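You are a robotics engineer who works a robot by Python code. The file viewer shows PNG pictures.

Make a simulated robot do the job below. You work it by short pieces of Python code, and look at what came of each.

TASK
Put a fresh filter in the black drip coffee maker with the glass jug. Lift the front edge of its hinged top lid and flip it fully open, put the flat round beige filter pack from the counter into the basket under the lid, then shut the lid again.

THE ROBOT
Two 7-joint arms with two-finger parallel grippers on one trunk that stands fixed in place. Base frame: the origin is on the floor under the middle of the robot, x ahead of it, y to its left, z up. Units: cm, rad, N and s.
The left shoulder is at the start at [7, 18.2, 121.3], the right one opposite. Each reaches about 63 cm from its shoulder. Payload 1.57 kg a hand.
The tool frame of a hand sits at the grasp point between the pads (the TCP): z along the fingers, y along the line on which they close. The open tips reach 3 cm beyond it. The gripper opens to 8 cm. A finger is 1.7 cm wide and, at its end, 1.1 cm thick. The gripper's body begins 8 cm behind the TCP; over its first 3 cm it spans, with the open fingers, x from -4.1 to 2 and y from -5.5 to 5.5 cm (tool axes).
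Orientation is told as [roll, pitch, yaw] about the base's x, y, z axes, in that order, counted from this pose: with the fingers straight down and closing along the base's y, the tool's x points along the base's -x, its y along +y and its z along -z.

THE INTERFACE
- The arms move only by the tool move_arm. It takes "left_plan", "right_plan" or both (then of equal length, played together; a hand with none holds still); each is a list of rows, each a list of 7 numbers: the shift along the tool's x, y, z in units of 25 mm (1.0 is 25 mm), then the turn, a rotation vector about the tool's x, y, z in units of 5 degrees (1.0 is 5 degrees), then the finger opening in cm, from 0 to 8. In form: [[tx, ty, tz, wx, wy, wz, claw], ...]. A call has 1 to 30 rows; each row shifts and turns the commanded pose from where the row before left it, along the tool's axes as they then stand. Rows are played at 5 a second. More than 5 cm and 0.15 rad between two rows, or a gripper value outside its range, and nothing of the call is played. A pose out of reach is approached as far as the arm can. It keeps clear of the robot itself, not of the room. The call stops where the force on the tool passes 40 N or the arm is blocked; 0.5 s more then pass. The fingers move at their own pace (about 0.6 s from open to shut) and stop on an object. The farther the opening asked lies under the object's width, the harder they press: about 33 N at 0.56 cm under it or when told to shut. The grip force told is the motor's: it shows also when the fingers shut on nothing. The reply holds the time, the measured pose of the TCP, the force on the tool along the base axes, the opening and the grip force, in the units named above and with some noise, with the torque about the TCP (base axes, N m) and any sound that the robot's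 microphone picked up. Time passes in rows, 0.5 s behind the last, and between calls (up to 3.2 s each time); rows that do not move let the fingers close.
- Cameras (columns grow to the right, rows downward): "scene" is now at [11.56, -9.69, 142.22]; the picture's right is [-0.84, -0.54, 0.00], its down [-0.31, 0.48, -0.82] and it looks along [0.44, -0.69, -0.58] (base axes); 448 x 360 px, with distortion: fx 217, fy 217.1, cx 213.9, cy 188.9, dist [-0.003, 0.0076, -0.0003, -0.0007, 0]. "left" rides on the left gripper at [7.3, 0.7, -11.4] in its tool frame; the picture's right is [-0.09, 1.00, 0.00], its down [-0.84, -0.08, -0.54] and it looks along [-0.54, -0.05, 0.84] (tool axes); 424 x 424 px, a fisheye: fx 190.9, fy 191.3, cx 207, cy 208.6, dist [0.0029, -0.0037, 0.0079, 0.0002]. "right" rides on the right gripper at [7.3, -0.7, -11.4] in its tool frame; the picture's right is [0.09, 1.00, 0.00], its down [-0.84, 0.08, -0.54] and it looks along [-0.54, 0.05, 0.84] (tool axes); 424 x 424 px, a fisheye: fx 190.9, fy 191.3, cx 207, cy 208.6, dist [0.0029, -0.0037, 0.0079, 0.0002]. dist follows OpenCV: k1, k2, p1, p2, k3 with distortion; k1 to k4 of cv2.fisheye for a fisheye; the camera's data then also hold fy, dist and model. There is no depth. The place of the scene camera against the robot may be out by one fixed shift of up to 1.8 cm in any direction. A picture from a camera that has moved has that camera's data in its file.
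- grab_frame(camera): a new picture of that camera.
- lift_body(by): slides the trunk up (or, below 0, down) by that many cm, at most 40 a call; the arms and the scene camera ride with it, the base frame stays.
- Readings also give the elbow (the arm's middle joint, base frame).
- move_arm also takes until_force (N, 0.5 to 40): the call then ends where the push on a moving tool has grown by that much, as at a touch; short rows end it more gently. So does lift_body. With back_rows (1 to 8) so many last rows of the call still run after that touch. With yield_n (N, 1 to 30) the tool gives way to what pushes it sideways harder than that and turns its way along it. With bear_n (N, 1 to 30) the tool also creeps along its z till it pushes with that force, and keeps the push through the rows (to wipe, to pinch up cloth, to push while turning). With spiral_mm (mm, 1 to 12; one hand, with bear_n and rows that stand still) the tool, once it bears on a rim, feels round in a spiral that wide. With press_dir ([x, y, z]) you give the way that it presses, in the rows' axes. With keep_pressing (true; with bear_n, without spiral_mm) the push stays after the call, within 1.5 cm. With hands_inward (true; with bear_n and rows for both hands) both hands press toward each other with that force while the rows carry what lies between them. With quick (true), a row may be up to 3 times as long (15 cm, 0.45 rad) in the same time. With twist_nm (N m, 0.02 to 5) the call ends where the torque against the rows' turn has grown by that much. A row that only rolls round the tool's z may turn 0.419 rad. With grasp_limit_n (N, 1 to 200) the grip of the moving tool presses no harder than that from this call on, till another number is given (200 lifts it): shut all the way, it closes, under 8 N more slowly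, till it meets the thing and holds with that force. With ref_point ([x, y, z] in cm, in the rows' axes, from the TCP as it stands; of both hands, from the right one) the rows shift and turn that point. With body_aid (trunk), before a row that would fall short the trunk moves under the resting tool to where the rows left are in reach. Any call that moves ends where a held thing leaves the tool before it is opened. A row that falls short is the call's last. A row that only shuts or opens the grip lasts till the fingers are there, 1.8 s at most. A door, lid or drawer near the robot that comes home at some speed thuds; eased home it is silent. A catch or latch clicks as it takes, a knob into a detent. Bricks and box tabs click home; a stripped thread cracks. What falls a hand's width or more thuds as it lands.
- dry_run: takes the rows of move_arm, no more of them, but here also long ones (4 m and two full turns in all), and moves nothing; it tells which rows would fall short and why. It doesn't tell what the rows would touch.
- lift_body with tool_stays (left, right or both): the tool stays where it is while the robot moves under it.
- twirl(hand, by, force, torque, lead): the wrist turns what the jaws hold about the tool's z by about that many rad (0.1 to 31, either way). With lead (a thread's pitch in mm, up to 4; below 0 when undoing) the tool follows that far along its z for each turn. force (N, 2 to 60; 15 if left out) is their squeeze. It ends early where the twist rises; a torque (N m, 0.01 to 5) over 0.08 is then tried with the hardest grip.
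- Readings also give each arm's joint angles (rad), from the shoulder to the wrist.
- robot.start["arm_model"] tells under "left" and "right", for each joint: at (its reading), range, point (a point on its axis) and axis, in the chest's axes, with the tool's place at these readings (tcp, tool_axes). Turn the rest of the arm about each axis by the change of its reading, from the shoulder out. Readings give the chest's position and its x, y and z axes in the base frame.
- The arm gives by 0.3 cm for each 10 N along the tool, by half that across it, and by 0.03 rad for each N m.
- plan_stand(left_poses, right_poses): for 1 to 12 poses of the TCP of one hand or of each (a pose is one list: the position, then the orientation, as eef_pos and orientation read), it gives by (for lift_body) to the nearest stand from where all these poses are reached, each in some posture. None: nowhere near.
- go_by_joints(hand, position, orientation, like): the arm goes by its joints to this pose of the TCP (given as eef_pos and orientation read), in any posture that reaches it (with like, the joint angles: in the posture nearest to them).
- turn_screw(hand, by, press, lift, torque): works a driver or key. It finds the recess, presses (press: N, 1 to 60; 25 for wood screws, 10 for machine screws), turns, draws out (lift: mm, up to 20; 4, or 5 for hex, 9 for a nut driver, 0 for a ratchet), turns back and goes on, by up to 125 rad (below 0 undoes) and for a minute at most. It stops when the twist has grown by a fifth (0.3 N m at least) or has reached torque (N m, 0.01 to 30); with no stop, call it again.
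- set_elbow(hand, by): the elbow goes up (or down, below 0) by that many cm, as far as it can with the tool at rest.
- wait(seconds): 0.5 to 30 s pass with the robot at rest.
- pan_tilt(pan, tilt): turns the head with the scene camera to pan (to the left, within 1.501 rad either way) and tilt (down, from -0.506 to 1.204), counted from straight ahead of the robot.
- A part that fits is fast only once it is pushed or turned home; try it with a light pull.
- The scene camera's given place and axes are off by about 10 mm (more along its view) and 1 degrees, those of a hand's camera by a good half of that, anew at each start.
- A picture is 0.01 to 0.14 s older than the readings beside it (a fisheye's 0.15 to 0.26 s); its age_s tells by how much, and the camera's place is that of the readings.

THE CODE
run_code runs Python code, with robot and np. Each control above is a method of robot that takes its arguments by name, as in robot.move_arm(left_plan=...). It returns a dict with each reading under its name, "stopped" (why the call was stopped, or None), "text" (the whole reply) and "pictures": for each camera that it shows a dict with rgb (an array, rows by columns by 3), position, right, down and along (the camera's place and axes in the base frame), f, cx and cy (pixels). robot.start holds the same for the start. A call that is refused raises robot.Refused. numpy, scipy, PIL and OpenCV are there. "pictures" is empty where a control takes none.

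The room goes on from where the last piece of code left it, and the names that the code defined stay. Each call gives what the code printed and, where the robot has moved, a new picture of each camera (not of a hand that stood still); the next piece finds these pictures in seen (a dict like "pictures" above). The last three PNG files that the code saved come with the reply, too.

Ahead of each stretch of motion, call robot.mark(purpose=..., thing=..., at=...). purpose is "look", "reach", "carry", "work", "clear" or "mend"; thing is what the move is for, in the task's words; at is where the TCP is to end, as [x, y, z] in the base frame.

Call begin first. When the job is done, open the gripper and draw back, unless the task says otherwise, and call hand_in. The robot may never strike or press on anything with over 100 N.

Request:
begin()

```text
The code runs in /workdir/runs/start0.
time_s: 0.0
left_eef_pos: [33.77, 18.22, 129.56]
left_orientation: [-0.002, -0.001, 0.003]
left_contact_force: [-0.4, -0.3, -0.2]
left_torque: [-0.02, -0.01, 0.0]
left_opening: 7.99
left_finger_force: 0.1
left_joint angles: [2.751, 0.309, -2.433, 0.946, 2.606, -2.009, 0.37]
left_elbow: [16.72, 23.32, 140.44]
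right_eef_pos: [33.69, -18.31, 129.6]
right_orientation: [0.0, -0.001, -0.003]
right_contact_force: [0.4, 0.6, 0.0]
right_torque: [-0.01, -0.02, 0.02]
right_opening: 7.97
right_finger_force: 0.1
right_joint angles: [2.754, 0.304, -2.447, 0.941, -0.527, 2.009, -2.779]
right_elbow: [16.68, -23.23, 140.33]
trunk travel left (down, up): [-85.0, 9.0]
chest position: [0.21, 0.07, 121.16]
chest axes: [[1.0, 0.0, -0.0022], [0.0, 1.0, 0.0001], [0.0022, -0.0001, 1.0]]
head pan, tilt: [-0.997, 0.613]
at 0 s; pictures: scene, right, left
```

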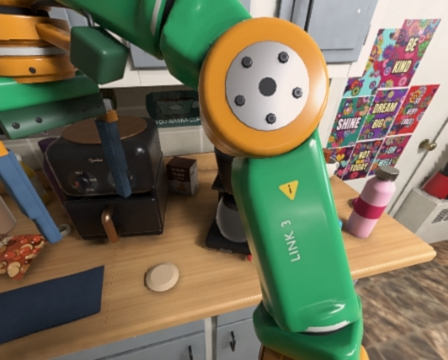

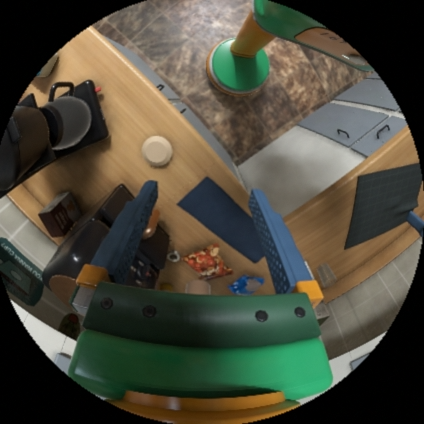

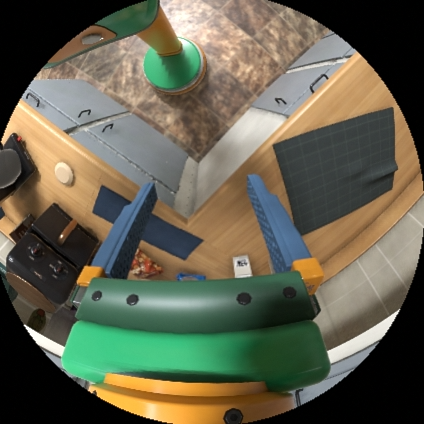

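```python
from PIL import Image
import cv2, json
print(robot.start.keys())
for k,p in robot.start['pictures'].items():
    print(k,{a:(b if a!='rgb' else b.shape) for a,b in p.items()})
print(robot.start['arm_model'])
def sv(p,name,s=3,crop=None):
    im=Image.fromarray(p['rgb'])
    if crop: im=im.crop(crop)
    im=im.resize((int(im.width*s),int(im.height*s)),Image.LANCZOS); im.save(name)
P0=robot.start['pictures']
sv(P0['scene'],'s.png');sv(P0['right'],'r.png');sv(P0['left'],'l.png')
```

```text
dict_keys(['stopped', 'text', 'time_s', 'left_eef_pos', 'left_orientation', 'left_contact_force', 'left_torque', 'left_opening', 'left_finger_force', 'left_joint angles', 'left_elbow', 'right_eef_pos', 'right_orientation', 'right_contact_force', 'right_torque', 'right_opening', 'right_finger_force', 'right_joint angles', 'right_elbow', 'trunk travel left (down, up)', 'chest position', 'chest axes', 'head pan, tilt', 'pictures', 'arm_model'])
scene {'position': array([ 11.56,  -9.69, 142.22]), 'right': array([-0.8401, -0.5425,  0.0018]), 'down': array([-0.3134,  0.4826, -0.8178]), 'along': array([ 0.4428, -0.6876, -0.5755]), 'f': 217.0, 'cx': 213.9, 'cy': 188.9, 'fy': 217.1, 'dist': array([-0.003 ,  0.0076, -0.0003, -0.0007,  0.    ]), 'model': 'radial', 'age_s': 0.117, 'rgb': (360, 448, 3)}
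right {'position': array([ 26.2 , -18.92, 141.2 ]), 'right': array([-8.860e-02,  9.961e-01,  8.000e-04]), 'down': array([0.8359, 0.0739, 0.5438]), 'along': array([ 0.5417,  0.0489, -0.8392]), 'f': 190.9, 'cx': 207.0, 'cy': 208.6, 'fy': 191.3, 'dist': array([ 0.0029, -0.0037,  0.0079,  0.0002]), 'model': 'fisheye', 'age_s': 0.156, 'rgb': (424, 424, 3)}
left {'position': array([ 26.24,  18.91, 140.94]), 'right': array([ 0.0883,  0.9961, -0.0019]), 'down': array([ 0.8362, -0.0731,  0.5436]), 'along': array([ 0.5413, -0.0496, -0.8394]), 'f': 190.9, 'cx': 207.0, 'cy': 208.6, 'fy': 191.3, 'dist': array([ 0.0029, -0.0037,  0.0079,  0.0002]), 'model': 'fisheye', 'age_s': 0.185, 'rgb': (424, 424, 3)}
{'left': {'at': [2.75081, 0.30892, -2.43386, 0.94632, 2.60578, -2.00957, 0.37036], 'range': [[-1.15192, 2.96706], [-0.40143, 2.56563], [-2.56563, 2.56563], [0.03491, 2.51327], [-2.86234, 2.86234], [-2.00713, 2.00713], [-3.00197, 3.00197]], 'point': [[6.73, 12.99, -0.01], [6.73, 18.22, -0.01], [9.1, 20.21, 5.77], [16.36, 23.47, 19.01], [21.43, 22.74, 23.53], [32.97, 18.29, 29.43], [33.01, 18.28, 23.93]], 'axis': [[0.0, -1.0, 0.0001], [-0.9254, 0.0, 0.3789], [-0.361, -0.3042, -0.8816], [0.5141, 0.7238, -0.4603], [-0.8423, 0.3247, -0.4303], [-0.3594, -0.9332, -0.0007], [-0.006, 0.0016, 1.0]], 'slides': [False, False, False, False, False, False, False], 'tcp': [33.1, 18.26, 8.43], 'tool_axes': [[-1.0, -0.0027, -0.006], [-0.0027, 1.0, -0.0016], [0.006, -0.0016, -1.0]]}, 'right': {'at': [2.75378, 0.30281, -2.4466, 0.94143, -0.52622, 2.0094, -2.77856], 'range': [[-1.15192, 2.96706], [-0.40143, 2.56563], [-2.56563, 2.56563], [0.03491, 2.51327], [-2.86234, 2.86234], [-2.00713, 2.00713], [-3.00197, 3.00197]], 'point': [[6.73, -12.97, 0.0], [6.73, -18.19, 0.0], [9.08, -20.14, 5.79], [16.33, -23.33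, 19.06], [21.39, -22.62, 23.58], [32.97, -18.26, 29.48], [33.0, -18.25, 23.98]], 'axis': [[0.0, -1.0, 0.0001], [0.9265, 0.0, -0.3762], [0.3591, -0.2981, 0.8844], [-0.5072, 0.7332, 0.4531], [0.8447, 0.3186, 0.43], [-0.3527, 0.9357, -0.0005], [0.0057, 0.0017, -1.0]], 'slides': [False, False, False, False, False, False, False], 'tcp': [33.09, -18.22, 8.48], 'tool_axes': [[-1.0, 0.0026, -0.0057], [0.0026, 1.0, 0.0017], [0.0057, 0.0017, -1.0]]}}
at 0 s; pictures: s.png, r.png, l.png
```

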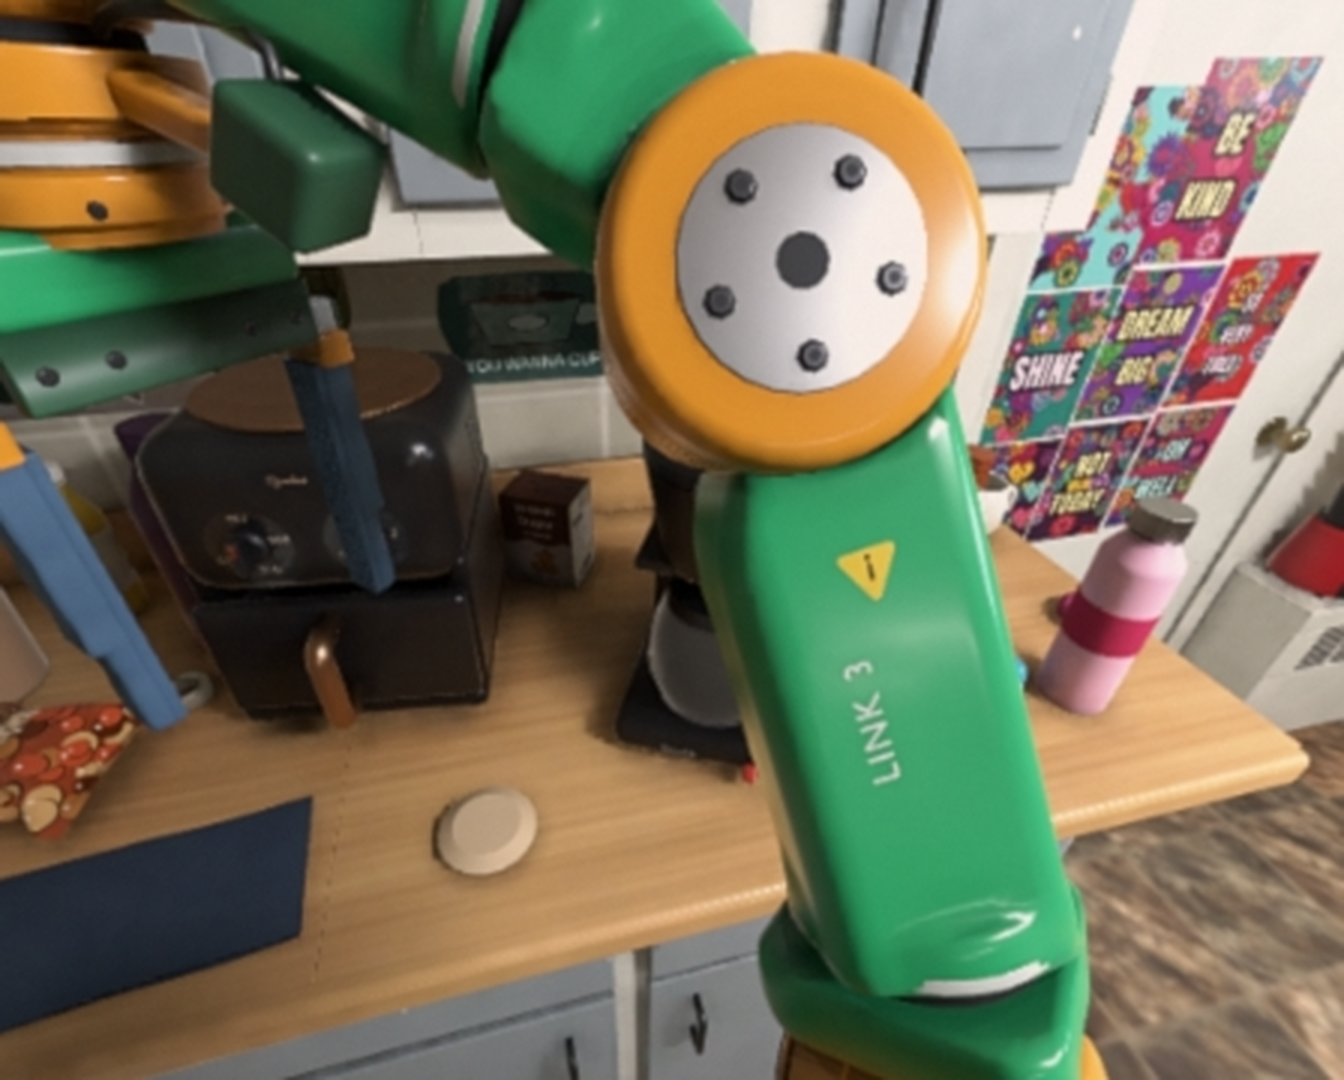

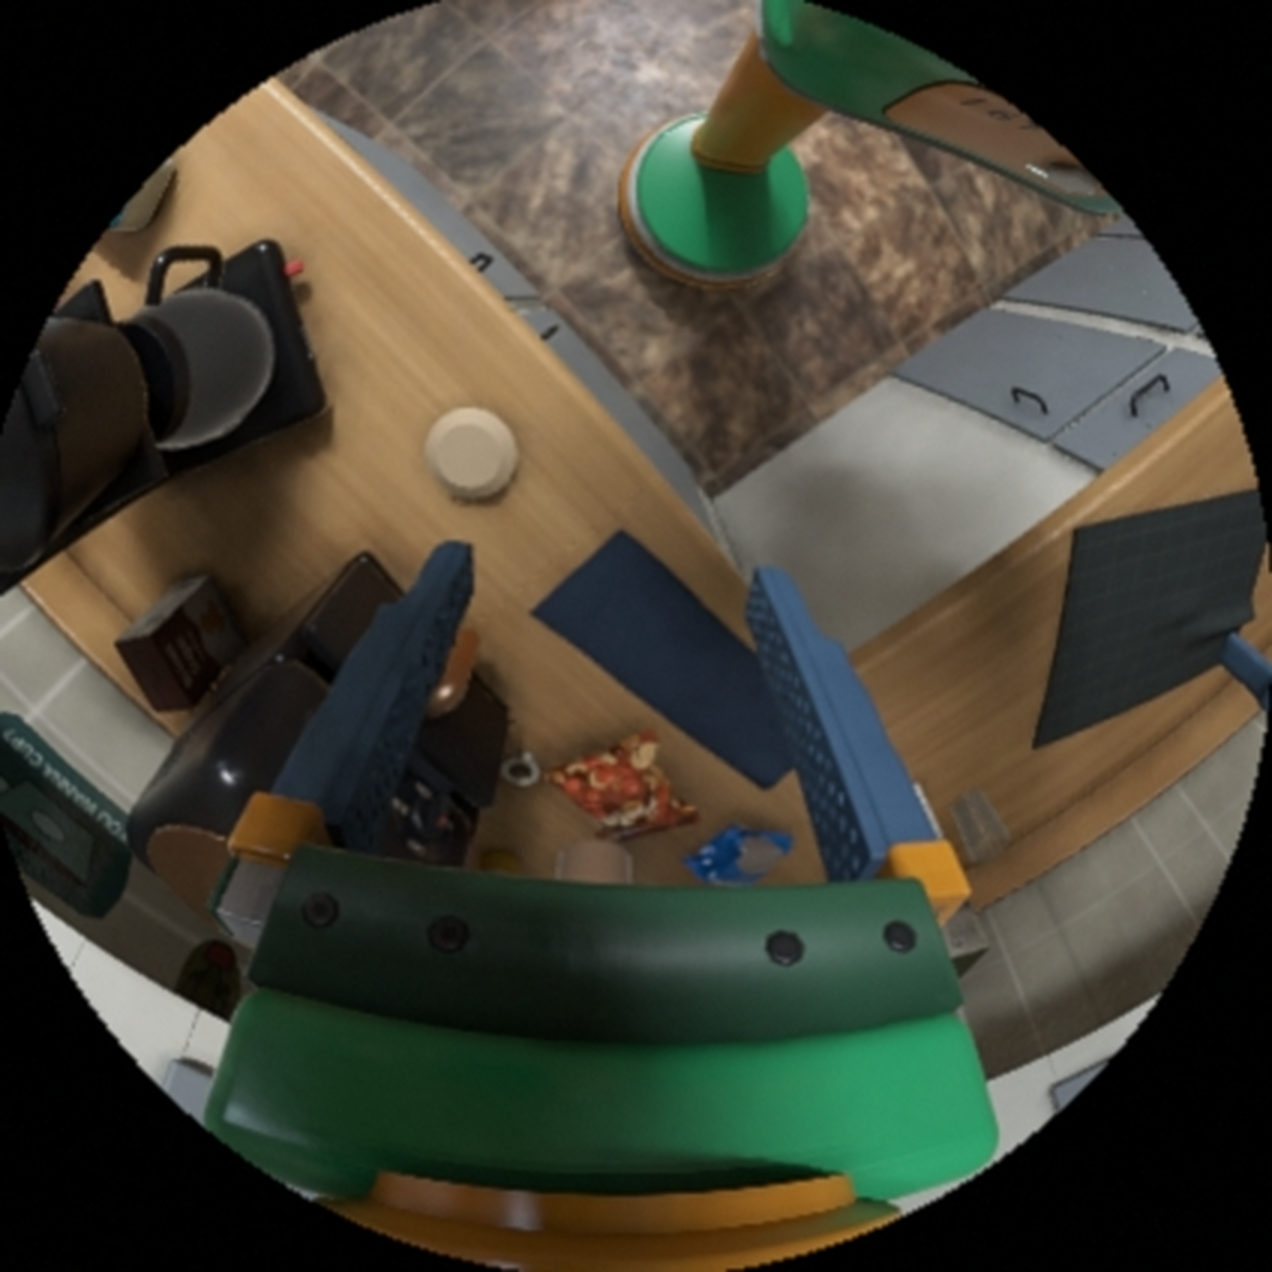

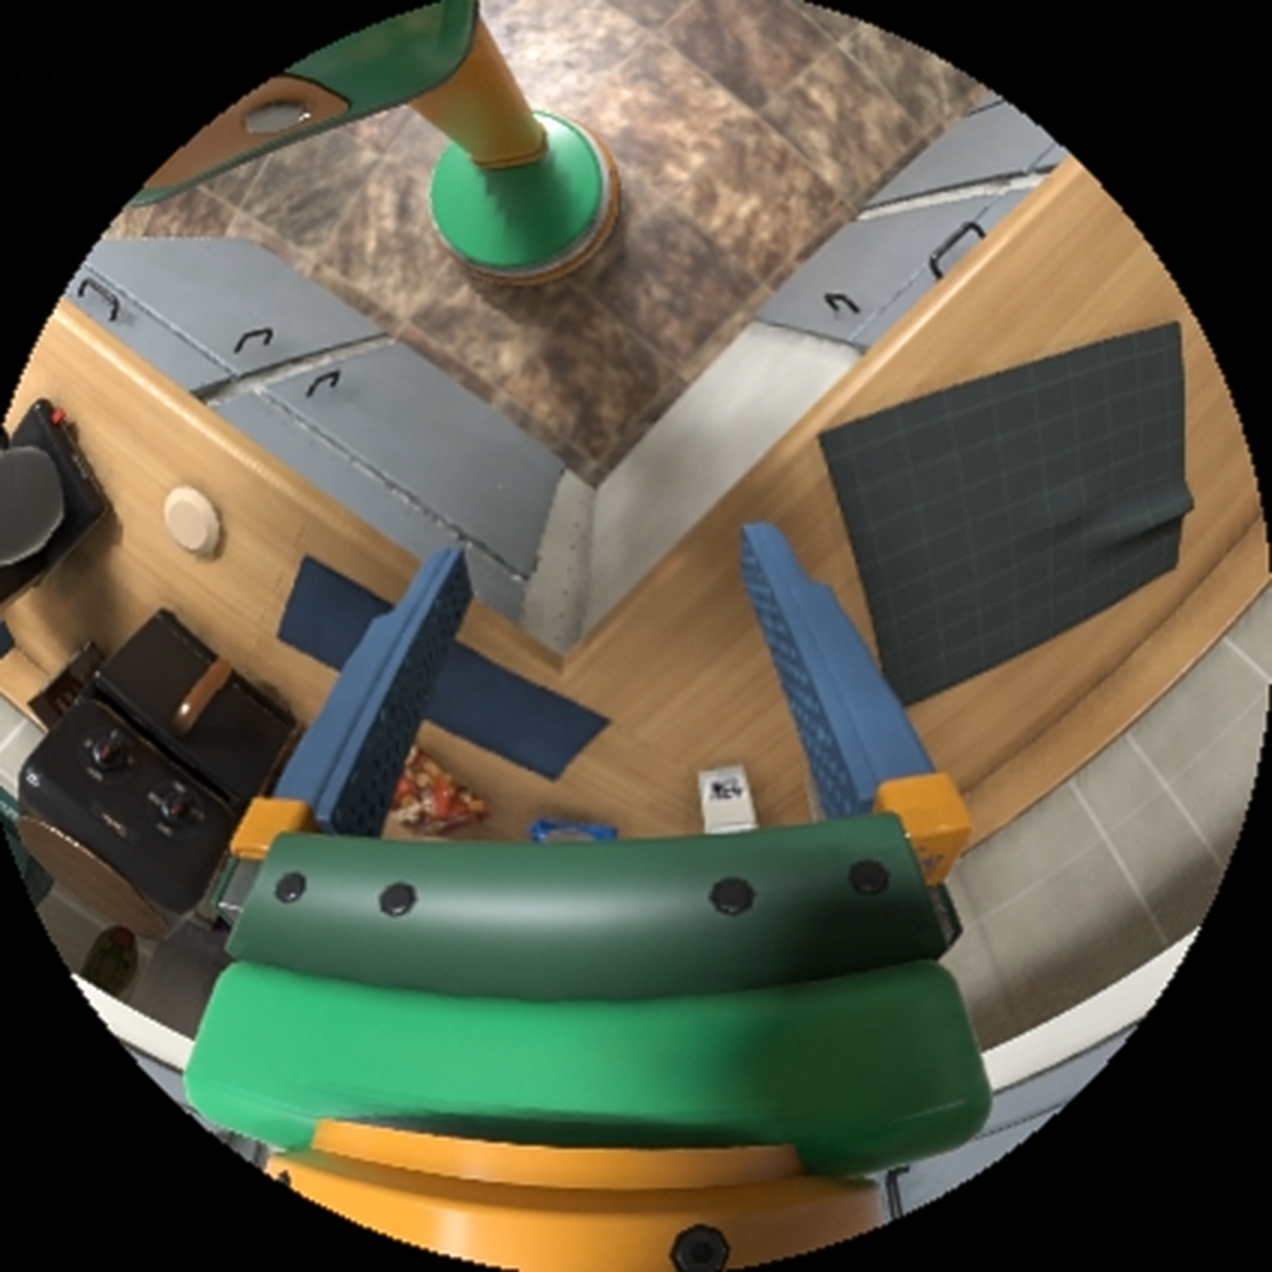

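```python
from scipy.spatial.transform import Rotation as Rot
from scipy.optimize import least_squares
np.set_printoptions(precision=2,suppress=True,linewidth=150)
def KK(p): return np.array([[p['f'],0,p['cx']],[0,p['fy'],p['cy']],[0,0,1.]])
def RR(p): return np.array([p['right'],p['down'],p['along']]).T
def ray(p,u,v):
    if p['model']=='fisheye':
        x=(u-p['cx'])/p['f']; y=(v-p['cy'])/p['fy']; td=np.hypot(x,y); th=td; k=p['dist']
        for _ in range(20):
            th=td/(1+k[0]*th**2+k[1]*th**4+k[2]*th**6+k[3]*th**8)
        d=np.array([np.sin(th)*x/max(td,1e-9),np.sin(th)*y/max(td,1e-9),np.cos(th)])
    else:
        q=cv2.undistortPoints(np.array([[[u,v]]],float),KK(p),np.array(p['dist']))[0,0]
        d=np.array([q[0],q[1],1.])
    d=RR(p)@d
    return np.array(p['position'],float),d/np.linalg.norm(d)
def proj(p,X):
    X=np.atleast_2d(np.array(X,float)); c=(X-p['position'])@RR(p)
    if p['model']=='fisheye':
        r=np.hypot(c[:,0],c[:,1]); th=np.arctan2(r,c[:,2]); k=p['dist']
        td=th*(1+k[0]*th**2+k[1]*th**4+k[2]*th**6+k[3]*th**8)
        return np.stack([p['cx']+p['f']*td*c[:,0]/np.maximum(r,1e-9),p['cy']+p['fy']*td*c[:,1]/np.maximum(r,1e-9)],1)
    return cv2.projectPoints(c,np.zeros(3),np.zeros(3),KK(p),np.array(p['dist']))[0][:,0]
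def tri(obs):
    A=np.zeros((3,3));b=np.zeros(3);rs=[]
    for p,u,v in obs:
        o,d=ray(p,u,v);M=np.eye(3)-np.outer(d,d);A+=M;b+=M@o;rs.append((o,M))
    X=np.linalg.solve(A,b)
    return X,[round(float(np.linalg.norm(M@(X-o))),2) for o,M in rs]
def onz(p,u,v,z):
    o,d=ray(p,u,v);return o+d*(z-o[2])/d[2]
def c3(x,s=3): return (x+0.5)/s-0.5
S,R_,L_=P0['scene'],P0['right'],P0['left']
def T3(*a): return tri([(p,c3(u),c3(v)) for p,u,v in a])
print('pack',T3((S,487,824),(R_,468,450),(L_,186,519)))
print('cloth corner',T3((S,311,798),(R_,531,612),(L_,277,636)))
print('cloth corner2',T3((S,300,934),(R_,622,530),(L_,304,556)))
print('switch',T3((S,748,774),(R_,294,268),(L_,58,414)))
print('base corner',T3((S,618,733),(R_,325,410),(L_,106,508)))
print('fryer corner',T3((S,487,700),(R_,366,552),(L_,162,609)))
def rect(p,name,lookat,fov=60,N=800,up=(0,0,1),gain=1.0,gamma=1.0):
    o=np.array(p['position']);a=np.array(lookat,float)-o;a/=np.linalg.norm(a)
    r=np.cross(a,up);r/=np.linalg.norm(r);d=np.cross(a,r)
    f=N/2/np.tan(np.radians(fov/2));uu,vv=np.meshgrid(np.arange(N)-(N-1)/2,np.arange(N)-(N-1)/2)
    D=a[None]*f+uu.reshape(-1,1)*r+vv.reshape(-1,1)*d
    q=proj(p,o+D).astype(np.float32)
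    im=cv2.remap(p['rgb'],q[:,0].reshape(N,N),q[:,1].reshape(N,N),cv2.INTER_CUBIC)
    im=(np.clip((im/255.)**gamma*gain,0,1)*255).astype(np.uint8)
    if name: Image.fromarray(im).save(name)
    return dict(position=o,right=r,down=d,along=a,f=f,fy=f,cx=(N-1)/2,cy=(N-1)/2,dist=np.zeros(5),model='radial',rgb=im)
V=rect(R_,'r.png',[20,-60,108],70,gamma=0.6)
```

```text
pack (array([ 39.69, -30.45,  93.14]), [0.71, 0.78, 0.72])
cloth corner (array([ 56.28, -24.71,  91.73]), [0.94, 1.02, 0.54])
cloth corner2 (array([ 46.71, -16.67,  91.47]), [0.64, 0.81, 0.45])
switch (array([ 22.88, -46.18,  94.05]), [0.83, 0.79, 0.96])
base corner (array([ 35.92, -44.29,  93.04]), [0.61, 0.74, 0.93])
fryer corner (array([ 50.08, -41.14,  93.09]), [0.88, 0.97, 0.57])
at 0 s; pictures: r.png
```

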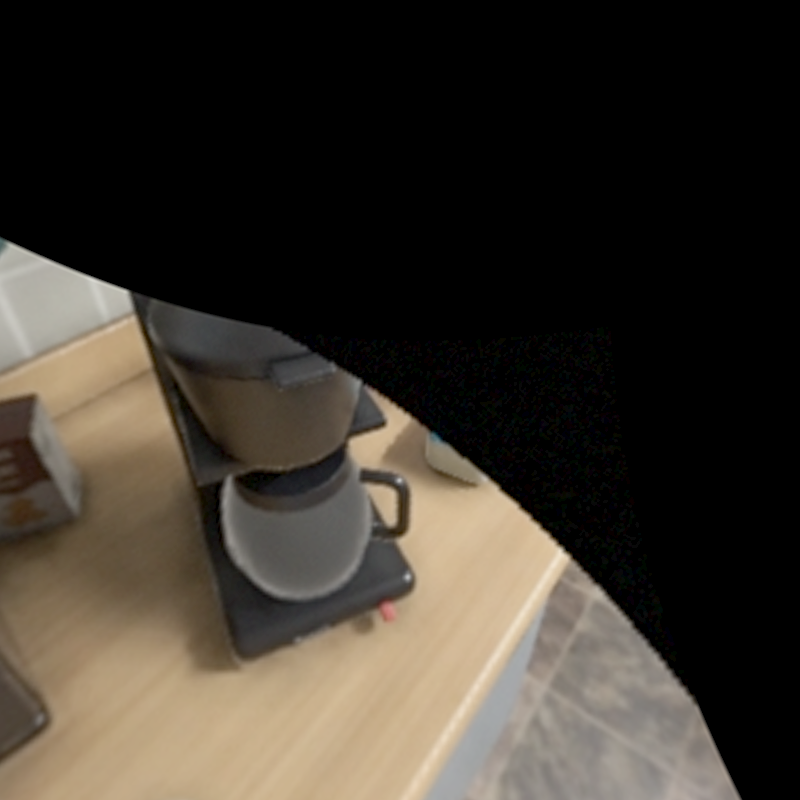

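```python
for nm,(u,v) in dict(fl_top=(240,652),fr_top=(412,578),fl_bot=(238,662)).items():
    print(nm,onz(V,u,v,92),onz(V,u,v,95))
for nm,(u,v) in dict(tabL=(277,385),tabR=(335,368),tabLb=(270,362)).items():
    print(nm,[onz(V,u,v,z) for z in (118,120,122,124)])
# counter edge
for u,v in [(270,80),(400,210),(560,370),(700,530)]:
    print('edge',onz(R_,c3(u),c3(v),91.5))
V2=rect(R_,'r2.png',[39.7,-30.5,92.5],20,up=(1,0,0))
V3=rect(S,'s2.png',[39.7,-30.5,92.5],20)
V4=rect(L_,'l2.png',[30,-50,105],70,gamma=.6)
```

```text
fl_top [ 36.38 -46.39  92.  ] [ 35.76 -44.71  95.  ]
fr_top [ 20.02 -51.57  92.  ] [ 20.4  -49.58  95.  ]
fl_bot [ 36.5  -45.49  92.  ] [ 35.87 -43.87  95.  ]
tabL [array([ 29.77, -50.4 , 118.  ]), array([ 29.46, -47.68, 120.  ]), array([ 29.16, -44.97, 122.  ]), array([ 28.85, -42.26, 124.  ])]
tabR [array([ 25.8 , -51.79, 118.  ]), array([ 25.83, -48.95, 120.  ]), array([ 25.87, -46.12, 122.  ]), array([ 25.9 , -43.29, 124.  ])]
tabLb [array([ 30.31, -53.21, 118.  ]), array([ 29.95, -50.25, 120.  ]), array([ 29.6 , -47.29, 122.  ]), array([ 29.25, -44.34, 124.  ])]
edge [  3.73 -52.14  91.5 ]
edge [ 18.67 -38.17  91.5 ]
edge [ 32.94 -23.56  91.5 ]
edge [46.79 -9.64 91.5 ]
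at 0 s; pictures: r2.png, s2.png, l2.png
```

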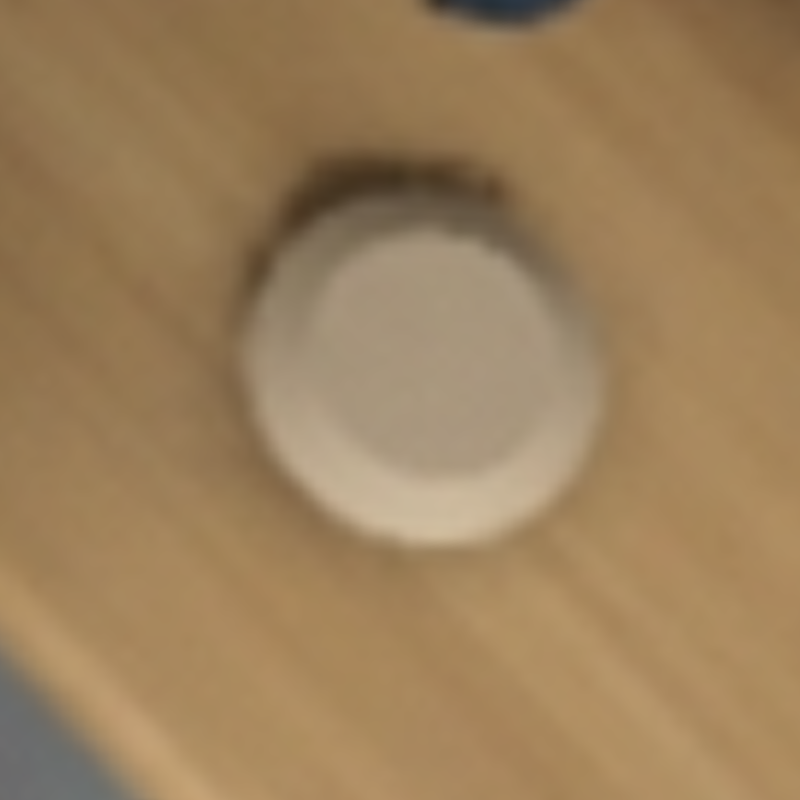

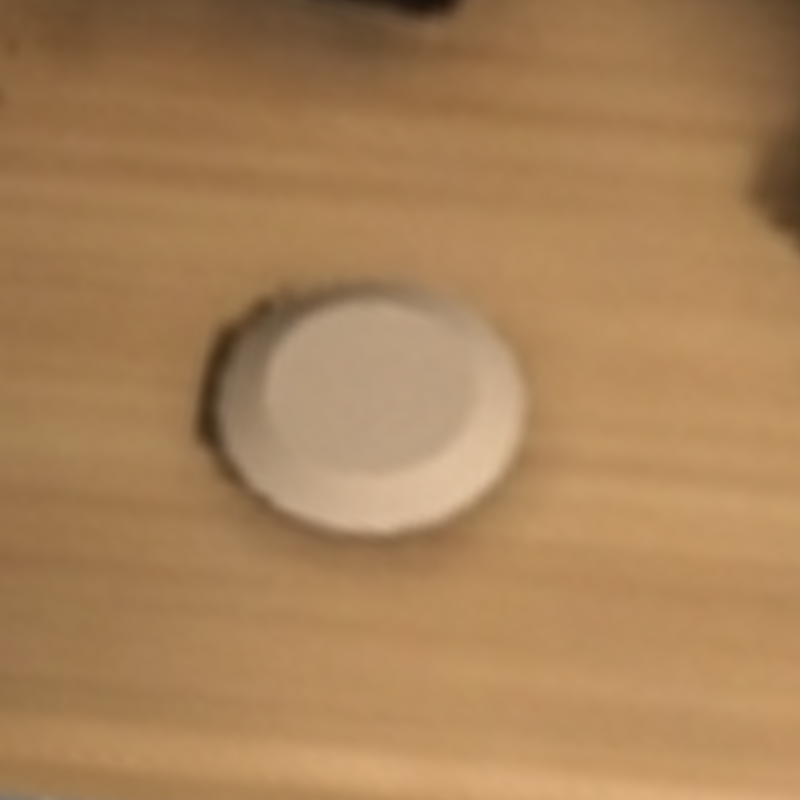

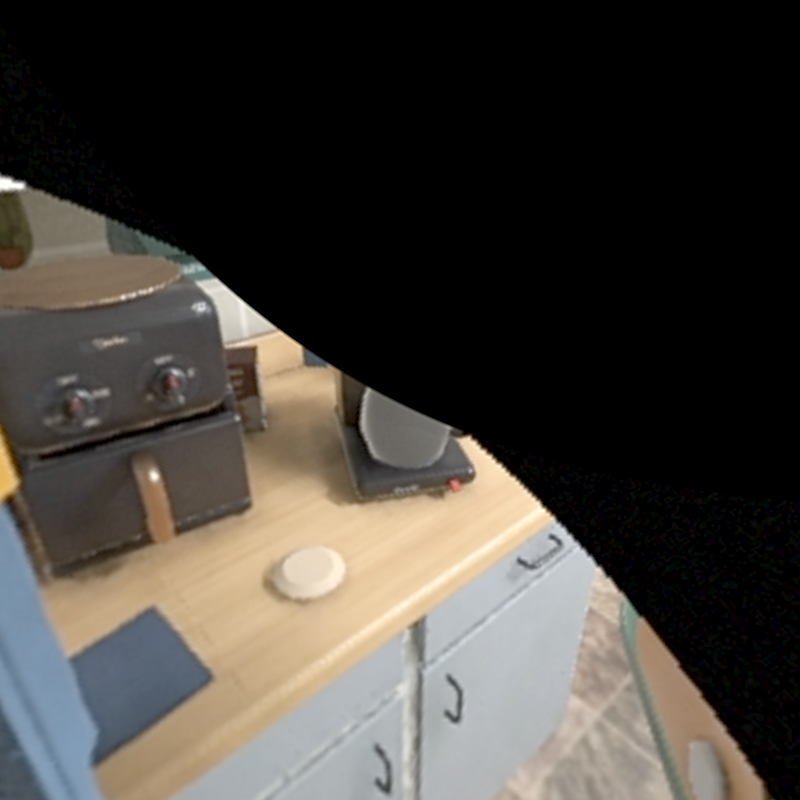

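```python
AM=robot.start['arm_model']['right']
last=robot.start
def fk(q,chest=None,full=False):
    if chest is None: chest=np.array(last['chest position'])
    CA=np.array(last['chest axes']).T
    Rm=np.eye(3);t=np.zeros(3);pts=[]
    for i in range(7):
        p=np.array(AM['point'][i]);a=np.array(AM['axis'][i]);a=a/np.linalg.norm(a)
        pts.append(Rm@p+t)
        Ri=Rot.from_rotvec(a*(q[i]-AM['at'][i])).as_matrix()
        t=Rm@(p-Ri@p)+t;Rm=Rm@Ri
    X=CA@(Rm@np.array(AM['tcp'])+t)+chest;Rt=CA@Rm@np.array(AM['tool_axes']).T
    if full: return X,Rt,np.array([CA@p+chest for p in pts])
    return X,Rt
R0=np.diag([-1.,1,-1])
def o2R(o): return Rot.from_euler('xyz',o).as_matrix()@R0
def R2o(R): return Rot.from_matrix(R@R0.T).as_euler('xyz')
rng_=np.array(AM['range'])
def ik(X,R,q0,chest=None,w=0.02):
    q0=np.clip(np.array(q0,float),rng_[:,0]+1e-3,rng_[:,1]-1e-3)
    def f(q):
        x,r=fk(q,chest);return np.r_[x-X,20*Rot.from_matrix(r@R.T).as_rotvec(),w*(q-q0)]
    s=least_squares(f,q0,bounds=(rng_[:,0],rng_[:,1]))
    return s.x,np.linalg.norm(s.fun[:6])
def Rdir(yaw,down,roll=0):
    # fingers along heading yaw (deg), pitched down (deg); roll 0: camera on top
    y,d=np.radians([yaw,down]);z=np.array([np.cos(y)*np.cos(d),np.sin(y)*np.cos(d),-np.sin(d)])
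    x=np.array([np.cos(y)*np.sin(d),np.sin(y)*np.sin(d),np.cos(d)])
    return np.array([x,np.cross(z,x),z]).T@Rot.from_rotvec([0,0,np.radians(roll)]).as_matrix()
qs=np.array(last['right_joint angles'])
print(fk(qs,full=True))
rs=np.random.RandomState(0)
def iks(X,R,chest=None,n=12):
    out=[]
    for i in range(n):
        q,e=ik(np.array(X,float),R,qs if i==0 else rs.uniform(rng_[:,0],rng_[:,1]),chest)
        if e<0.2: out.append(q)
    return out
for X,R,nm in [([26,-42,121],Rdir(-65,0,0),'h0'),([26,-42,121],Rdir(-65,25,0),'h25'),([26,-42,121],Rdir(-65,10,90),'r90'),([26,-42,121],Rdir(-65,10,-90),'r-90'),([26,-42,121],Rdir(-65,10,180),'r180')]:
    print(nm)
    for q in iks(X,R,n=8): print('  ',q,fk(q,full=True)[2][3],fk(q,full=True)[2][5])
```

```text
(array([ 33.34, -18.19, 129.57]), array([[-1.,  0.,  0.],
       [ 0.,  1.,  0.],
       [-0.,  0., -1.]]), array([[  6.94, -12.9 , 121.14],
       [  6.94, -18.12, 121.14],
       [  9.3 , -20.08, 126.93],
       [ 16.58, -23.29, 140.18],
       [ 21.64, -22.59, 144.69],
       [ 33.24, -18.25, 150.57],
       [ 33.26, -18.23, 145.07]]))
h0
h25
r90
r-90
r180
at 0 s; pictures: none, as the robot has not moved
```

```python
PT=np.array(AM['point']);AX=np.array(AM['axis']);AX=AX/np.linalg.norm(AX,axis=1)[:,None];AT=np.array(AM['at'])
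def skew(a): return np.array([[0,-a[2],a[1]],[a[2],0,-a[0]],[-a[1],a[0],0]])
SK=[skew(a) for a in AX];SK2=[k@k for k in SK];TA=Rot.from_matrix(np.array(AM['tool_axes']).T).as_matrix();TC=np.array(AM['tcp'])
CH0=np.array([0.21,0.07,121.16])
def fk2(q,chest):
    Rm=np.eye(3);t=np.array(chest,float);pts=np.zeros((7,3));ax=np.zeros((7,3))
    for i in range(7):
        pts[i]=Rm@PT[i]+t;ax[i]=Rm@AX[i];a=q[i]-AT[i]
        Ri=np.eye(3)+np.sin(a)*SK[i]+(1-np.cos(a))*SK2[i]
        t=Rm@(PT[i]-Ri@PT[i])+t;Rm=Rm@Ri
    return Rm@TC+t,Rm@TA,pts,ax
def logR(M):
    return cv2.Rodrigues(M)[0][:,0]
def ik2(X,R,q0,chest,it=60,cen=0.0):
    q=np.array(q0,float);lo,hi=rng_[:,0]+0.02,rng_[:,1]-0.02;q=np.clip(q,lo,hi)
    for k in range(it):
        x,r,p,a=fk2(q,chest);e=np.r_[X-x,20*logR(R@r.T)]
        if np.linalg.norm(e)<0.02 and (cen==0 or k>10):break
        J=np.r_[np.cross(a,x-p).T,20*a.T]
        for _ in range(3):
            Ji=J.T@np.linalg.inv(J@J.T+0.5*np.eye(6));dq=Ji@e
            if cen: 
                u=(q-(lo+hi)/2)/((hi-lo)/2);dq+=(np.eye(7)-Ji@J)@(-cen*u**5)*(np.abs(J).sum(0)>0)
            bad=((q<=lo+1e-6)&(dq<0))|((q>=hi-1e-6)&(dq>0))
            if not bad.any():break
            J=J.copy();J[:,bad]=0
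        dq*=min(1,0.4/max(np.abs(dq).max(),1e-9));q=np.clip(q+dq,lo,hi)
    x,r,p,a=fk2(q,chest)
    return q,np.linalg.norm(np.r_[X-x,20*logR(R@r.T)])
def marg(q): return np.minimum(q-rng_[:,0],rng_[:,1]-q).min()
def best(X,R,dz,n=6):
    b=None
    for i in range(n):
        q,e=ik2(np.array(X,float),R,qs if i==0 else rs.uniform(rng_[:,0],rng_[:,1]),CH0+[0,0,dz],cen=0.1)
        if e<0.3 and (b is None or marg(q)>marg(b)): b=q
    return b
import time;t0=time.time()
for dz in (9,0,-10,-20,-30):
  for yaw in (-72,-90):
    print(dz,yaw,[ (d,None if (b:=best([27.5,-46,120],Rdir(yaw,d,0),dz)) is None else round(marg(b),2)) for d in (-15,0,15,30,45,60,75,90)])
print(time.time()-t0)
```

```text
9 -72 [(-15, np.float64(0.04)), (0, np.float64(0.09)), (15, np.float64(0.02)), (30, np.float64(0.05)), (45, np.float64(0.23)), (60, np.float64(0.13)), (75, np.float64(0.53)), (90, np.float64(0.3))]
9 -90 [(-15, np.float64(0.48)), (0, np.float64(0.15)), (15, np.float64(0.28)), (30, np.float64(0.22)), (45, np.float64(0.21)), (60, np.float64(0.3)), (75, np.float64(0.12)), (90, np.float64(0.44))]
0 -72 [(-15, np.float64(0.02)), (0, None), (15, None), (30, np.float64(0.17)), (45, np.float64(0.09)), (60, np.float64(0.34)), (75, np.float64(0.12)), (90, np.float64(0.08))]
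0 -90 [(-15, np.float64(0.3)), (0, np.float64(0.24)), (15, np.float64(0.27)), (30, np.float64(0.26)), (45, np.float64(0.28)), (60, np.float64(0.22)), (75, np.float64(0.13)), (90, np.float64(0.17))]
-10 -72 [(-15, None), (0, np.float64(0.05)), (15, np.float64(0.25)), (30, np.float64(0.2)), (45, np.float64(0.26)), (60, np.float64(0.12)), (75, np.float64(0.02)), (90, None)]
-10 -90 [(-15, np.float64(0.14)), (0, np.float64(0.07)), (15, np.float64(0.12)), (30, np.float64(0.15)), (45, np.float64(0.14)), (60, np.float64(0.05)), (75, np.float64(0.02)), (90, None)]
-20 -72 [(-15, np.float64(0.22)), (0, np.float64(0.06)), (15, np.float64(0.22)), (30, np.float64(0.29)), (45, np.float64(0.13)), (60, None), (75, None), (90, None)]
-20 -90 [(-15, np.float64(0.07)), (0, np.float64(0.39)), (15, np.float64(0.26)), (30, np.float64(0.07)), (45, np.float64(0.16)), (60, None), (75, None), (90, None)]
-30 -72 [(-15, np.float64(0.26)), (0, np.float64(0.14)), (15, np.float64(0.36)), (30, None), (45, None), (60, None), (75, None), (90, None)]
-30 -90 [(-15, np.float64(0.19)), (0, np.float64(0.35)), (15, np.float64(0.18)), (30, None), (45, None), (60, None), (75, None), (90, None)]
22.29427480697632
at 0 s; pictures: none, as the robot has not moved
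```

```python
from scipy.spatial.transform import Slerp
def cur(r=None):
    r=r or last
    return np.array(r['right_eef_pos'],float),o2R(r['right_orientation'])
def rows_from(poses,start=None):
    X,R=start or cur();rows=[]
    for Xn,Rn,c in poses:
        rows.append([*(R.T@(Xn-X)/2.5),*(np.degrees(Rot.from_matrix(R.T@Rn).as_rotvec())/5),float(c)]);X,R=Xn,Rn
    return [[float(v) for v in r] for r in rows]
def path(way,start=None,c0=None,v=3.0,w=0.11,n=None,ease=True,smooth=True):
    # way: [(X,R,claw)], one flowing path through the way points
    X0,Ra=start or cur();c0=last['right_opening'] if c0 is None else c0
    Xs=np.array([X0]+[np.array(a[0],float) for a in way]);Rs=Rot.from_matrix([Ra]+[a[1] for a in way]);cs=np.array([min(8,c0)]+[a[2] for a in way],float)
    seg=[max(np.linalg.norm(Xs[i+1]-Xs[i])/v,(Rs[i].inv()*Rs[i+1]).magnitude()/w,1e-3) for i in range(len(way))]
    T=np.r_[0,np.cumsum(seg)]
    N=n or int(np.ceil(T[-1]+(2 if ease and T[-1]>2 else 0)))
    sp=np.ones(N)
    if ease and N>=5: sp[0]=sp[-1]=0.35;sp[1]=sp[-2]=0.75
    ts=np.minimum(np.cumsum(sp)/sp.sum()*T[-1],T[-1])
    if smooth and len(way)>1:
        from scipy.interpolate import PchipInterpolator
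        Xi=PchipInterpolator(T,Xs)(ts)
    else: Xi=np.stack([np.interp(ts,T,Xs[:,k]) for k in range(3)],1)
    Ri=Slerp(T,Rs)(ts).as_matrix();ci=np.interp(ts,T,cs)
    return [(Xi[i],Ri[i],ci[i]) for i in range(N)]
def simq(poses,q0=None,dz=None,every=3):
    q=np.array(last['right_joint angles'] if q0 is None else q0);ch=np.array(last['chest position']) if dz is None else CH0+[0,0,dz]
    for i,(X,R,c) in enumerate(poses):
        q,e=ik2(X,R,q,ch,cen=0.05)
        if i%every==0 or i==len(poses)-1:
            p=fk2(q,ch)[2];print(i,X,'e%.2f'%e,q,'elb',p[3],'wr',p[5])
    return q
def show(r):
    global last
    last={**last,**r}
    print(r['stopped'],{k:r[k] for k in r if k.startswith('right') or k in('time_s','chest position')})
    for l in r['text'].split('\n'):
        if not l.startswith(('left','right','time_s','chest','trunk','head')): print('>',l)
print(Rdir(-72,35,90).T,Rdir(-72,35,-90).T)
h=np.array([0.31,-0.95,0]);Z=np.array([0,0,1.])
for roll in (90,):
    hinge=np.array([27.6,-48,120])+15*h
    way=[([23.5,-36,131],Rdir(-72,40,roll),4),([26.5,-44.5,120.5],Rdir(-72,20,roll),3)]
    for a,d in ((30,30),(60,45),(90,60),(105,65)):
        Rr=Rdir(-72,d,roll);way.append((hinge+15*(-h*np.cos(np.radians(a))+Z*np.sin(np.radians(a)))-2*Rr[:,2],Rr,3))
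    ps=path(way,n=30)
    simq(ps);print();simq(ps,dz=9)
    print(robot.dry_run(right_plan=rows_from(ps))['text'])
```

```text
[[-0.95 -0.31  0.  ]
 [-0.18  0.55 -0.82]
 [ 0.25 -0.78 -0.57]] [[ 0.95  0.31  0.  ]
 [ 0.18 -0.55  0.82]
 [ 0.25 -0.78 -0.57]]
0 [ 33.02 -18.95 129.74] e0.11 [ 2.8   0.28 -2.55  0.97 -0.49  1.99 -2.84] elb [ 15.77 -22.97 140.66] wr [ 32.79 -18.34 150.66]
3 [ 28.52 -23.88 130.52] e2.00 [ 2.95  0.43 -2.45  1.3  -0.76  1.99 -2.83] elb [ 12.54 -26.01 140.86] wr [ 29.03 -18.23 149.72]
6 [ 25.24 -29.03 130.9 ] e5.92 [ 2.95  0.49 -2.45  1.47 -1.02  1.99 -2.91] elb [ 12.45 -27.12 140.41] wr [ 29.31 -17.93 146.93]
9 [ 23.65 -33.97 131.  ] e8.15 [ 2.95  0.55 -2.5   1.62 -1.29  1.99 -2.98] elb [ 12.39 -28.39 139.78] wr [ 29.67 -18.61 143.93]
12 [ 24.02 -38.76 128.69] e7.94 [ 2.95  0.72 -2.55  1.94 -1.59  1.99 -2.86] elb [ 12.05 -31.64 137.68] wr [ 28.64 -19.98 137.95]
15 [ 26.01 -43.26 121.31] e6.78 [ 2.95  1.2  -2.55  2.16 -2.08  1.99 -2.98] elb [ 10.49 -38.05 129.65] wr [ 26.29 -25.74 132.8 ]
18 [ 27.15 -46.54 124.18] e5.97 [ 2.95  1.18 -2.55  2.05 -2.14  1.99 -2.98] elb [ 10.57 -37.84 130.1 ] wr [ 27.29 -27.05 134.03]
21 [ 28.32 -50.21 131.21] e8.68 [ 2.95  1.01 -2.55  1.8  -2.05  1.99 -2.98] elb [ 11.18 -35.99 133.18] wr [ 29.11 -27.95 138.16]
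24 [ 30.12 -55.73 135.34] e14.20 [ 2.95  0.99 -2.55  1.55 -2.03  1.85 -2.98] elb [ 11.27 -35.62 133.68] wr [ 29.68 -31.65 141.22]
27 [ 32.36 -62.59 136.69] e19.61 [ 2.95  1.06 -2.55  1.36 -2.08  1.66 -2.98] elb [ 11.02 -36.54 132.37] wr [ 29.06 -36.76 141.63]
29 [ 33.19 -65.13 136.3 ] e21.18 [ 2.95  1.1  -2.55  1.32 -2.12  1.6  -2.98] elb [ 10.86 -37.06 131.54] wr [ 28.72 -38.59 141.02]

0 [ 33.02 -18.95 129.74] e0.01 [ 2.69  0.62 -2.28  1.55 -0.76  1.71 -2.49] elb [ 16.39 -29.34 146.49] wr [ 32.9  -18.35 150.73]
3 [ 28.52 -23.88 130.52] e0.00 [ 2.69  0.84 -2.02  1.84 -0.99  1.99 -2.37] elb [ 14.75 -32.99 144.29] wr [ 27.43 -18.56 150.8 ]
6 [ 25.24 -29.03 130.9 ] e1.38 [ 2.95  0.87 -2.25  2.1  -1.09  1.99 -2.46] elb [ 11.28 -33.7  145.  ] wr [ 23.87 -18.18 148.4 ]
9 [ 23.65 -33.97 131.  ] e4.27 [ 2.95  0.85 -2.39  2.31 -1.31  1.99 -2.44] elb [ 11.53 -33.46 145.17] wr [ 23.39 -17.11 143.42]
12 [ 24.02 -38.76 128.69] e4.89 [ 2.95  0.88 -2.55  2.49 -1.55  1.99 -2.37] elb [ 11.61 -34.13 144.43] wr [ 22.31 -17.8  138.94]
15 [ 26.01 -43.26 121.31] e10.35 [ 2.95  1.16 -2.55  2.49 -1.8   1.99 -2.58] elb [ 10.67 -37.6  139.57] wr [ 22.24 -20.98 138.59]
18 [ 27.15 -46.54 124.18] e0.00 [ 0.19  2.39 -0.47  2.48 -2.25  1.39 -2.44] elb [  6.05 -33.77 145.53] wr [ 21.3  -28.52 133.24]
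21 [ 28.32 -50.21 131.21] e1.31 [ 0.29  2.55 -0.43  2.08 -1.79  1.11 -2.98] elb [  3.75 -31.15 147.54] wr [ 23.2  -33.18 142.14]
24 [ 30.12 -55.73 135.34] e7.73 [ 0.15  2.55 -0.46  1.83 -1.74  0.96 -2.98] elb [  6.24 -31.21 147.77] wr [ 25.11 -37.02 143.16]
27 [ 32.36 -62.59 136.69] e13.33 [-0.04  2.55 -0.64  1.59 -1.7   0.62 -2.98] elb [  9.38 -31.48 147.41] wr [ 25.42 -42.49 141.7 ]
29 [ 33.19 -65.13 136.3 ] e14.77 [-0.14  2.55 -0.73  1.5  -1.68  0.44 -2.98] elb [ 10.9  -31.61 147.02] wr [ 25.08 -44.63 140.62]
right hand would fall short: row 4, 5, 6, 7, 8, 9, 10, 11, 23, 24, 25, 26, 27, 28, 29, 30 (row 4: joint 1, 6 at its end (1 is at the shoulder); short by 2.3 cm and 0.087 rad; no clear posture reaches the last pose from here; with body_aid the robot looks for a place from which the rows are in reach)
at 0 s; pictures: scene
```

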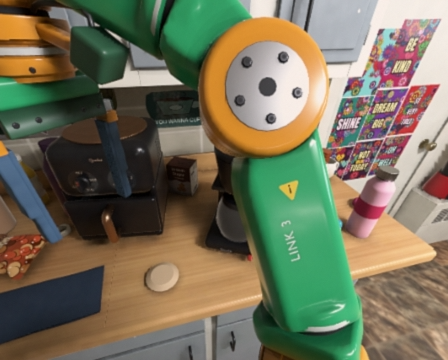

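```python
x,r,p,a=fk2(np.zeros(7),np.zeros(3));print(x);print(r.T);print(p);print(a)
```

```text
[  6.86 -18.18 -62.99]
[[-1.  0. -0.]
 [ 0.  1. -0.]
 [ 0. -0. -1.]]
[[  6.73 -12.97   0.  ]
 [  6.73 -18.19   0.  ]
 [  6.74 -18.19  -6.54]
 [  9.02 -18.19 -21.83]
 [  6.79 -18.19 -28.28]
 [  6.82 -18.18 -41.99]
 [  6.83 -18.19 -47.49]]
[[ 0. -1.  0.]
 [-1.  0. -0.]
 [ 0. -0. -1.]
 [-0. -1.  0.]
 [ 0. -0. -1.]
 [ 0. -1.  0.]
 [ 0. -0. -1.]]
at 0 s; pictures: none, as the robot has not moved
```

```python
import warnings;warnings.filterwarnings('ignore')
S0=np.array([6.73,-18.19,0]);E0=np.array([2.28,0,-21.83]);F0=np.array([-2.2,0,-20.16])
def Ry(a): c,s=np.cos(a),np.sin(a);return np.array([[c,0,s],[0,1,0],[-s,0,c]])
q4g=np.linspace(0.22,2.9,600);d4=np.array([np.linalg.norm(E0+Ry(-a)@F0) for a in q4g])
PS=np.linspace(-np.pi,np.pi,73)[:-1]
def wrap(a): return (a+np.pi)%(2*np.pi)-np.pi
def aik(X,R,dz,ps=PS):
    Sh=CH0+[0,0,dz]+S0;W=np.array(X)-21.0*R[:,2];d=W-Sh;D=np.linalg.norm(d)
    if D>d4[0]: return np.zeros((0,7)),np.zeros((0,3)),W
    q4=np.interp(-D,-d4,q4g);w=E0+Ry(-q4)@F0;w/=np.linalg.norm(w);u=d/D
    n0=np.array([0,1.,0]);B0=np.array([w,n0,np.cross(w,n0)]).T
    n=np.cross(Z,u);n/=np.linalg.norm(n);m=np.cross(u,n)
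    ns=np.cos(ps)[:,None]*n+np.sin(ps)[:,None]*m
    B=np.stack([np.tile(u,(len(ps),1)),ns,np.cross(u,ns)],2);R3=B@B0.T
    El=Sh+R3@E0
    e=-Rot.from_matrix(R3).as_euler('YXZ');e2=np.stack([e[:,0]+np.pi,np.pi-e[:,1],e[:,2]+np.pi],1)
    Rw=np.transpose(R3@Ry(-q4),(0,2,1))@(R@R0.T)
    g=-Rot.from_matrix(Rw).as_euler('ZYZ');g2=np.stack([g[:,0]+np.pi,-g[:,1],g[:,2]+np.pi],1)
    Q=np.concatenate([np.c_[wrap(a),np.full(len(ps),q4),wrap(b)] for a in (e,e2) for b in (g,g2)])
    return Q,np.tile(El,(4,1)),W
def margs(Q): return np.minimum(Q-rng_[:,0],rng_[:,1]-Q).min(1) if len(Q) else np.zeros(0)
X,R=cur();Q,El,W=aik(X,R,0);i=np.argmin(np.abs(Q-qs).sum(1));print(Q[i],qs,El[i])
def lst(X,R,dz,nm=''):
    Q,El,W=aik(X,R,dz);m=margs(Q);s=''
    for b in range(4):
        if not len(Q):break
        mm=m[b*72:(b+1)*72];i=b*72+np.argmax(mm)
        if m[i]>0: s+='\n      b%d n%d m%.2f %s elb%s'%(b,(mm>0).sum(),m[i],Q[i],El[i].round())
    print(nm,'dz',dz,'W',W.round(),s)
for dz in (9,0,-10):
    lst([26.5,-44.5,120.5],Rdir(-72,20,90),dz,'tab r90')
    lst([31.5,-60,136],Rdir(-72,30,90),dz,'open30 r90')
    lst([31.5,-60,136],Rdir(-72,50,90),dz,'open50 r90')
    lst([38,-30,94],Rdir(-20,60,0),dz,'pack r0')
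    lst([29,-52,122],Rdir(-60,60,0),dz,'basket r0')
```

```text
[ 2.72  0.3  -2.41  0.9  -0.56  2.03 -2.78] [ 2.75  0.3  -2.45  0.94 -0.53  2.01 -2.78] [ 17.15 -23.21 139.91]
tab r90 dz 9 W [ 20. -26. 128.] 
open30 r90 dz 9 W [ 26. -43. 146.] 
      b0 n49 m0.71 [ 1.71  0.31  0.9   1.4  -1.15 -1.26 -1.99] elb[ 27. -26. 134.]
      b1 n45 m0.71 [1.71 0.31 0.9  1.4  1.99 1.26 1.15] elb[ 27. -26. 134.]
      b2 n18 m0.61 [ 0.18  1.95  0.12  1.4   0.99 -1.4  -0.53] elb[  8. -38. 139.]
      b3 n18 m0.47 [ 0.02  1.8   0.48  1.4  -2.34  1.53  2.5 ] elb[  9. -39. 136.]
open50 r90 dz 9 W [ 27. -47. 152.] 
      b0 n53 m0.49 [ 2.13  0.61  0.75  0.53 -1.39 -1.5  -1.59] elb[ 20. -32. 141.]
      b1 n53 m0.49 [2.13 0.61 0.75 0.53 1.75 1.5  1.56] elb[ 20. -32. 141.]
      b2 n39 m0.42 [-0.57  2.14  1.05  0.53  1.1  -1.57 -1.07] elb[ 15. -35. 141.]
      b3 n37 m0.42 [-0.57  2.14  1.05  0.53 -2.04  1.57  2.07] elb[ 15. -35. 141.]
pack r0 dz 9 W [ 28. -26. 112.] 
      b0 n34 m0.67 [ 1.08  1.16 -1.84  1.84  0.46 -0.87 -1.53] elb[ 16. -37. 125.]
      b1 n22 m0.19 [ 0.91  1.17 -1.63  1.84 -2.67  0.91  1.53] elb[ 15. -37. 124.]
basket r0 dz 9 W [ 24. -43. 140.] 
      b0 n30 m0.55 [ 1.8   0.15  1.3   1.67 -1.44 -1.41  2.33] elb[ 28. -24. 136.]
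      b1 n34 m0.55 [ 1.8   0.15  1.3   1.67  1.7   1.41 -0.81] elb[ 28. -24. 136.]
      b2 n21 m0.60 [ 0.68  1.94 -0.54  1.67  1.45 -1.4  -2.19] elb[  4. -39. 137.]
      b3 n21 m0.60 [ 0.68  1.94 -0.54  1.67 -1.69  1.4   0.96] elb[  4. -39. 137.]
tab r90 dz 0 W [ 20. -26. 128.] 
open30 r90 dz 0 W [ 26. -43. 146.] 
      b0 n53 m0.77 [ 2.17  0.36  0.87  0.86 -1.55 -1.22 -1.76] elb[ 22. -28. 133.]
      b1 n52 m0.77 [2.17 0.36 0.87 0.86 1.59 1.22 1.38] elb[ 22. -28. 133.]
      b2 n26 m0.46 [-0.38  2.1   1.03  0.86  0.85 -1.54 -0.95] elb[ 13. -36. 133.]
      b3 n22 m0.46 [-0.38  2.1   1.03  0.86 -2.29  1.54  2.19] elb[ 13. -36. 133.]
open50 r90 dz 0 W [ 27. -47. 152.] 
pack r0 dz 0 W [ 28. -26. 112.] 
      b0 n31 m0.39 [ 1.59  1.32 -2.05  2.12  0.76 -1.05 -1.7 ] elb[ 14. -39. 120.]
      b1 n24 m0.39 [ 1.59  1.32 -2.05  2.12 -2.38  1.05  1.45] elb[ 14. -39. 120.]
      b2 n9 m0.27 [-0.88  2.26  0.15  2.12  0.67 -0.68 -1.15] elb[ 19. -35. 128.]
      b3 n9 m0.27 [-0.88  2.26  0.15  2.12 -2.47  0.68  1.99] elb[ 19. -35. 128.]
basket r0 dz 0 W [ 24. -43. 140.] 
      b0 n23 m0.49 [ 2.12  0.17  1.22  1.36 -1.76 -1.47  2.51] elb[ 25. -24. 133.]
      b1 n27 m0.56 [ 2.17  0.16  1.28  1.36  1.31  1.41 -0.62] elb[ 24. -24. 134.]
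      b2 n17 m0.44 [ 0.29  2.08 -0.02  1.36  1.64 -1.57 -2.37] elb[  6. -37. 132.]
      b3 n17 m0.44 [ 0.29  2.08 -0.02  1.36 -1.5   1.57  0.77] elb[  6. -37. 132.]
tab r90 dz -10 W [ 20. -26. 128.] 
      b0 n11 m0.29 [ 1.45 -0.01  0.4   2.23 -1.26 -1.71 -2.2 ] elb[ 29. -19. 111.]
      b1 n11 m0.29 [ 1.45 -0.01  0.4   2.23  1.88  1.71  0.94] elb[ 29. -19. 111.]
      b2 n7 m0.23 [ 0.48  2.34  0.04  2.23  1.25 -1.73  0.04] elb[  2. -34. 126.]
open30 r90 dz -10 W [ 26. -43. 146.] 
open50 r90 dz -10 W [ 27. -47. 152.] 
pack r0 dz -10 W [ 28. -26. 112.] 
      b0 n16 m0.30 [ 2.15  1.39 -2.15  2.22  1.16 -1.31 -1.92] elb[ 12. -39. 113.]
      b1 n16 m0.30 [ 2.15  1.39 -2.15  2.22 -1.99  1.31  1.23] elb[ 12. -39. 113.]
      b2 n12 m0.30 [-0.34  2.23  0.06  2.22  1.28 -0.78 -1.69] elb[ 14. -35. 123.]
      b3 n12 m0.30 [-0.34  2.23  0.06  2.22 -1.86  0.78  1.45] elb[ 14. -35. 123.]
basket r0 dz -10 W [ 24. -43. 140.] 
      b0 n28 m0.13 [ 2.84  0.83 -2.34  0.53  1.43 -1.87 -2.81] elb[ 13. -33. 126.]
      b1 n41 m0.38 [ 2.59  0.38  1.48  0.53  0.8   1.63 -0.15] elb[ 17. -28. 128.]
      b2 n19 m0.19 [-0.25  2.36  0.5   0.53  1.69 -1.8  -2.81] elb[ 13. -33. 126.]
      b3 n19 m0.20 [-0.25  2.36  0.5   0.53 -1.46  1.8   0.33] elb[ 13. -33. 126.]
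at 0 s; pictures: none, as the robot has not moved
```

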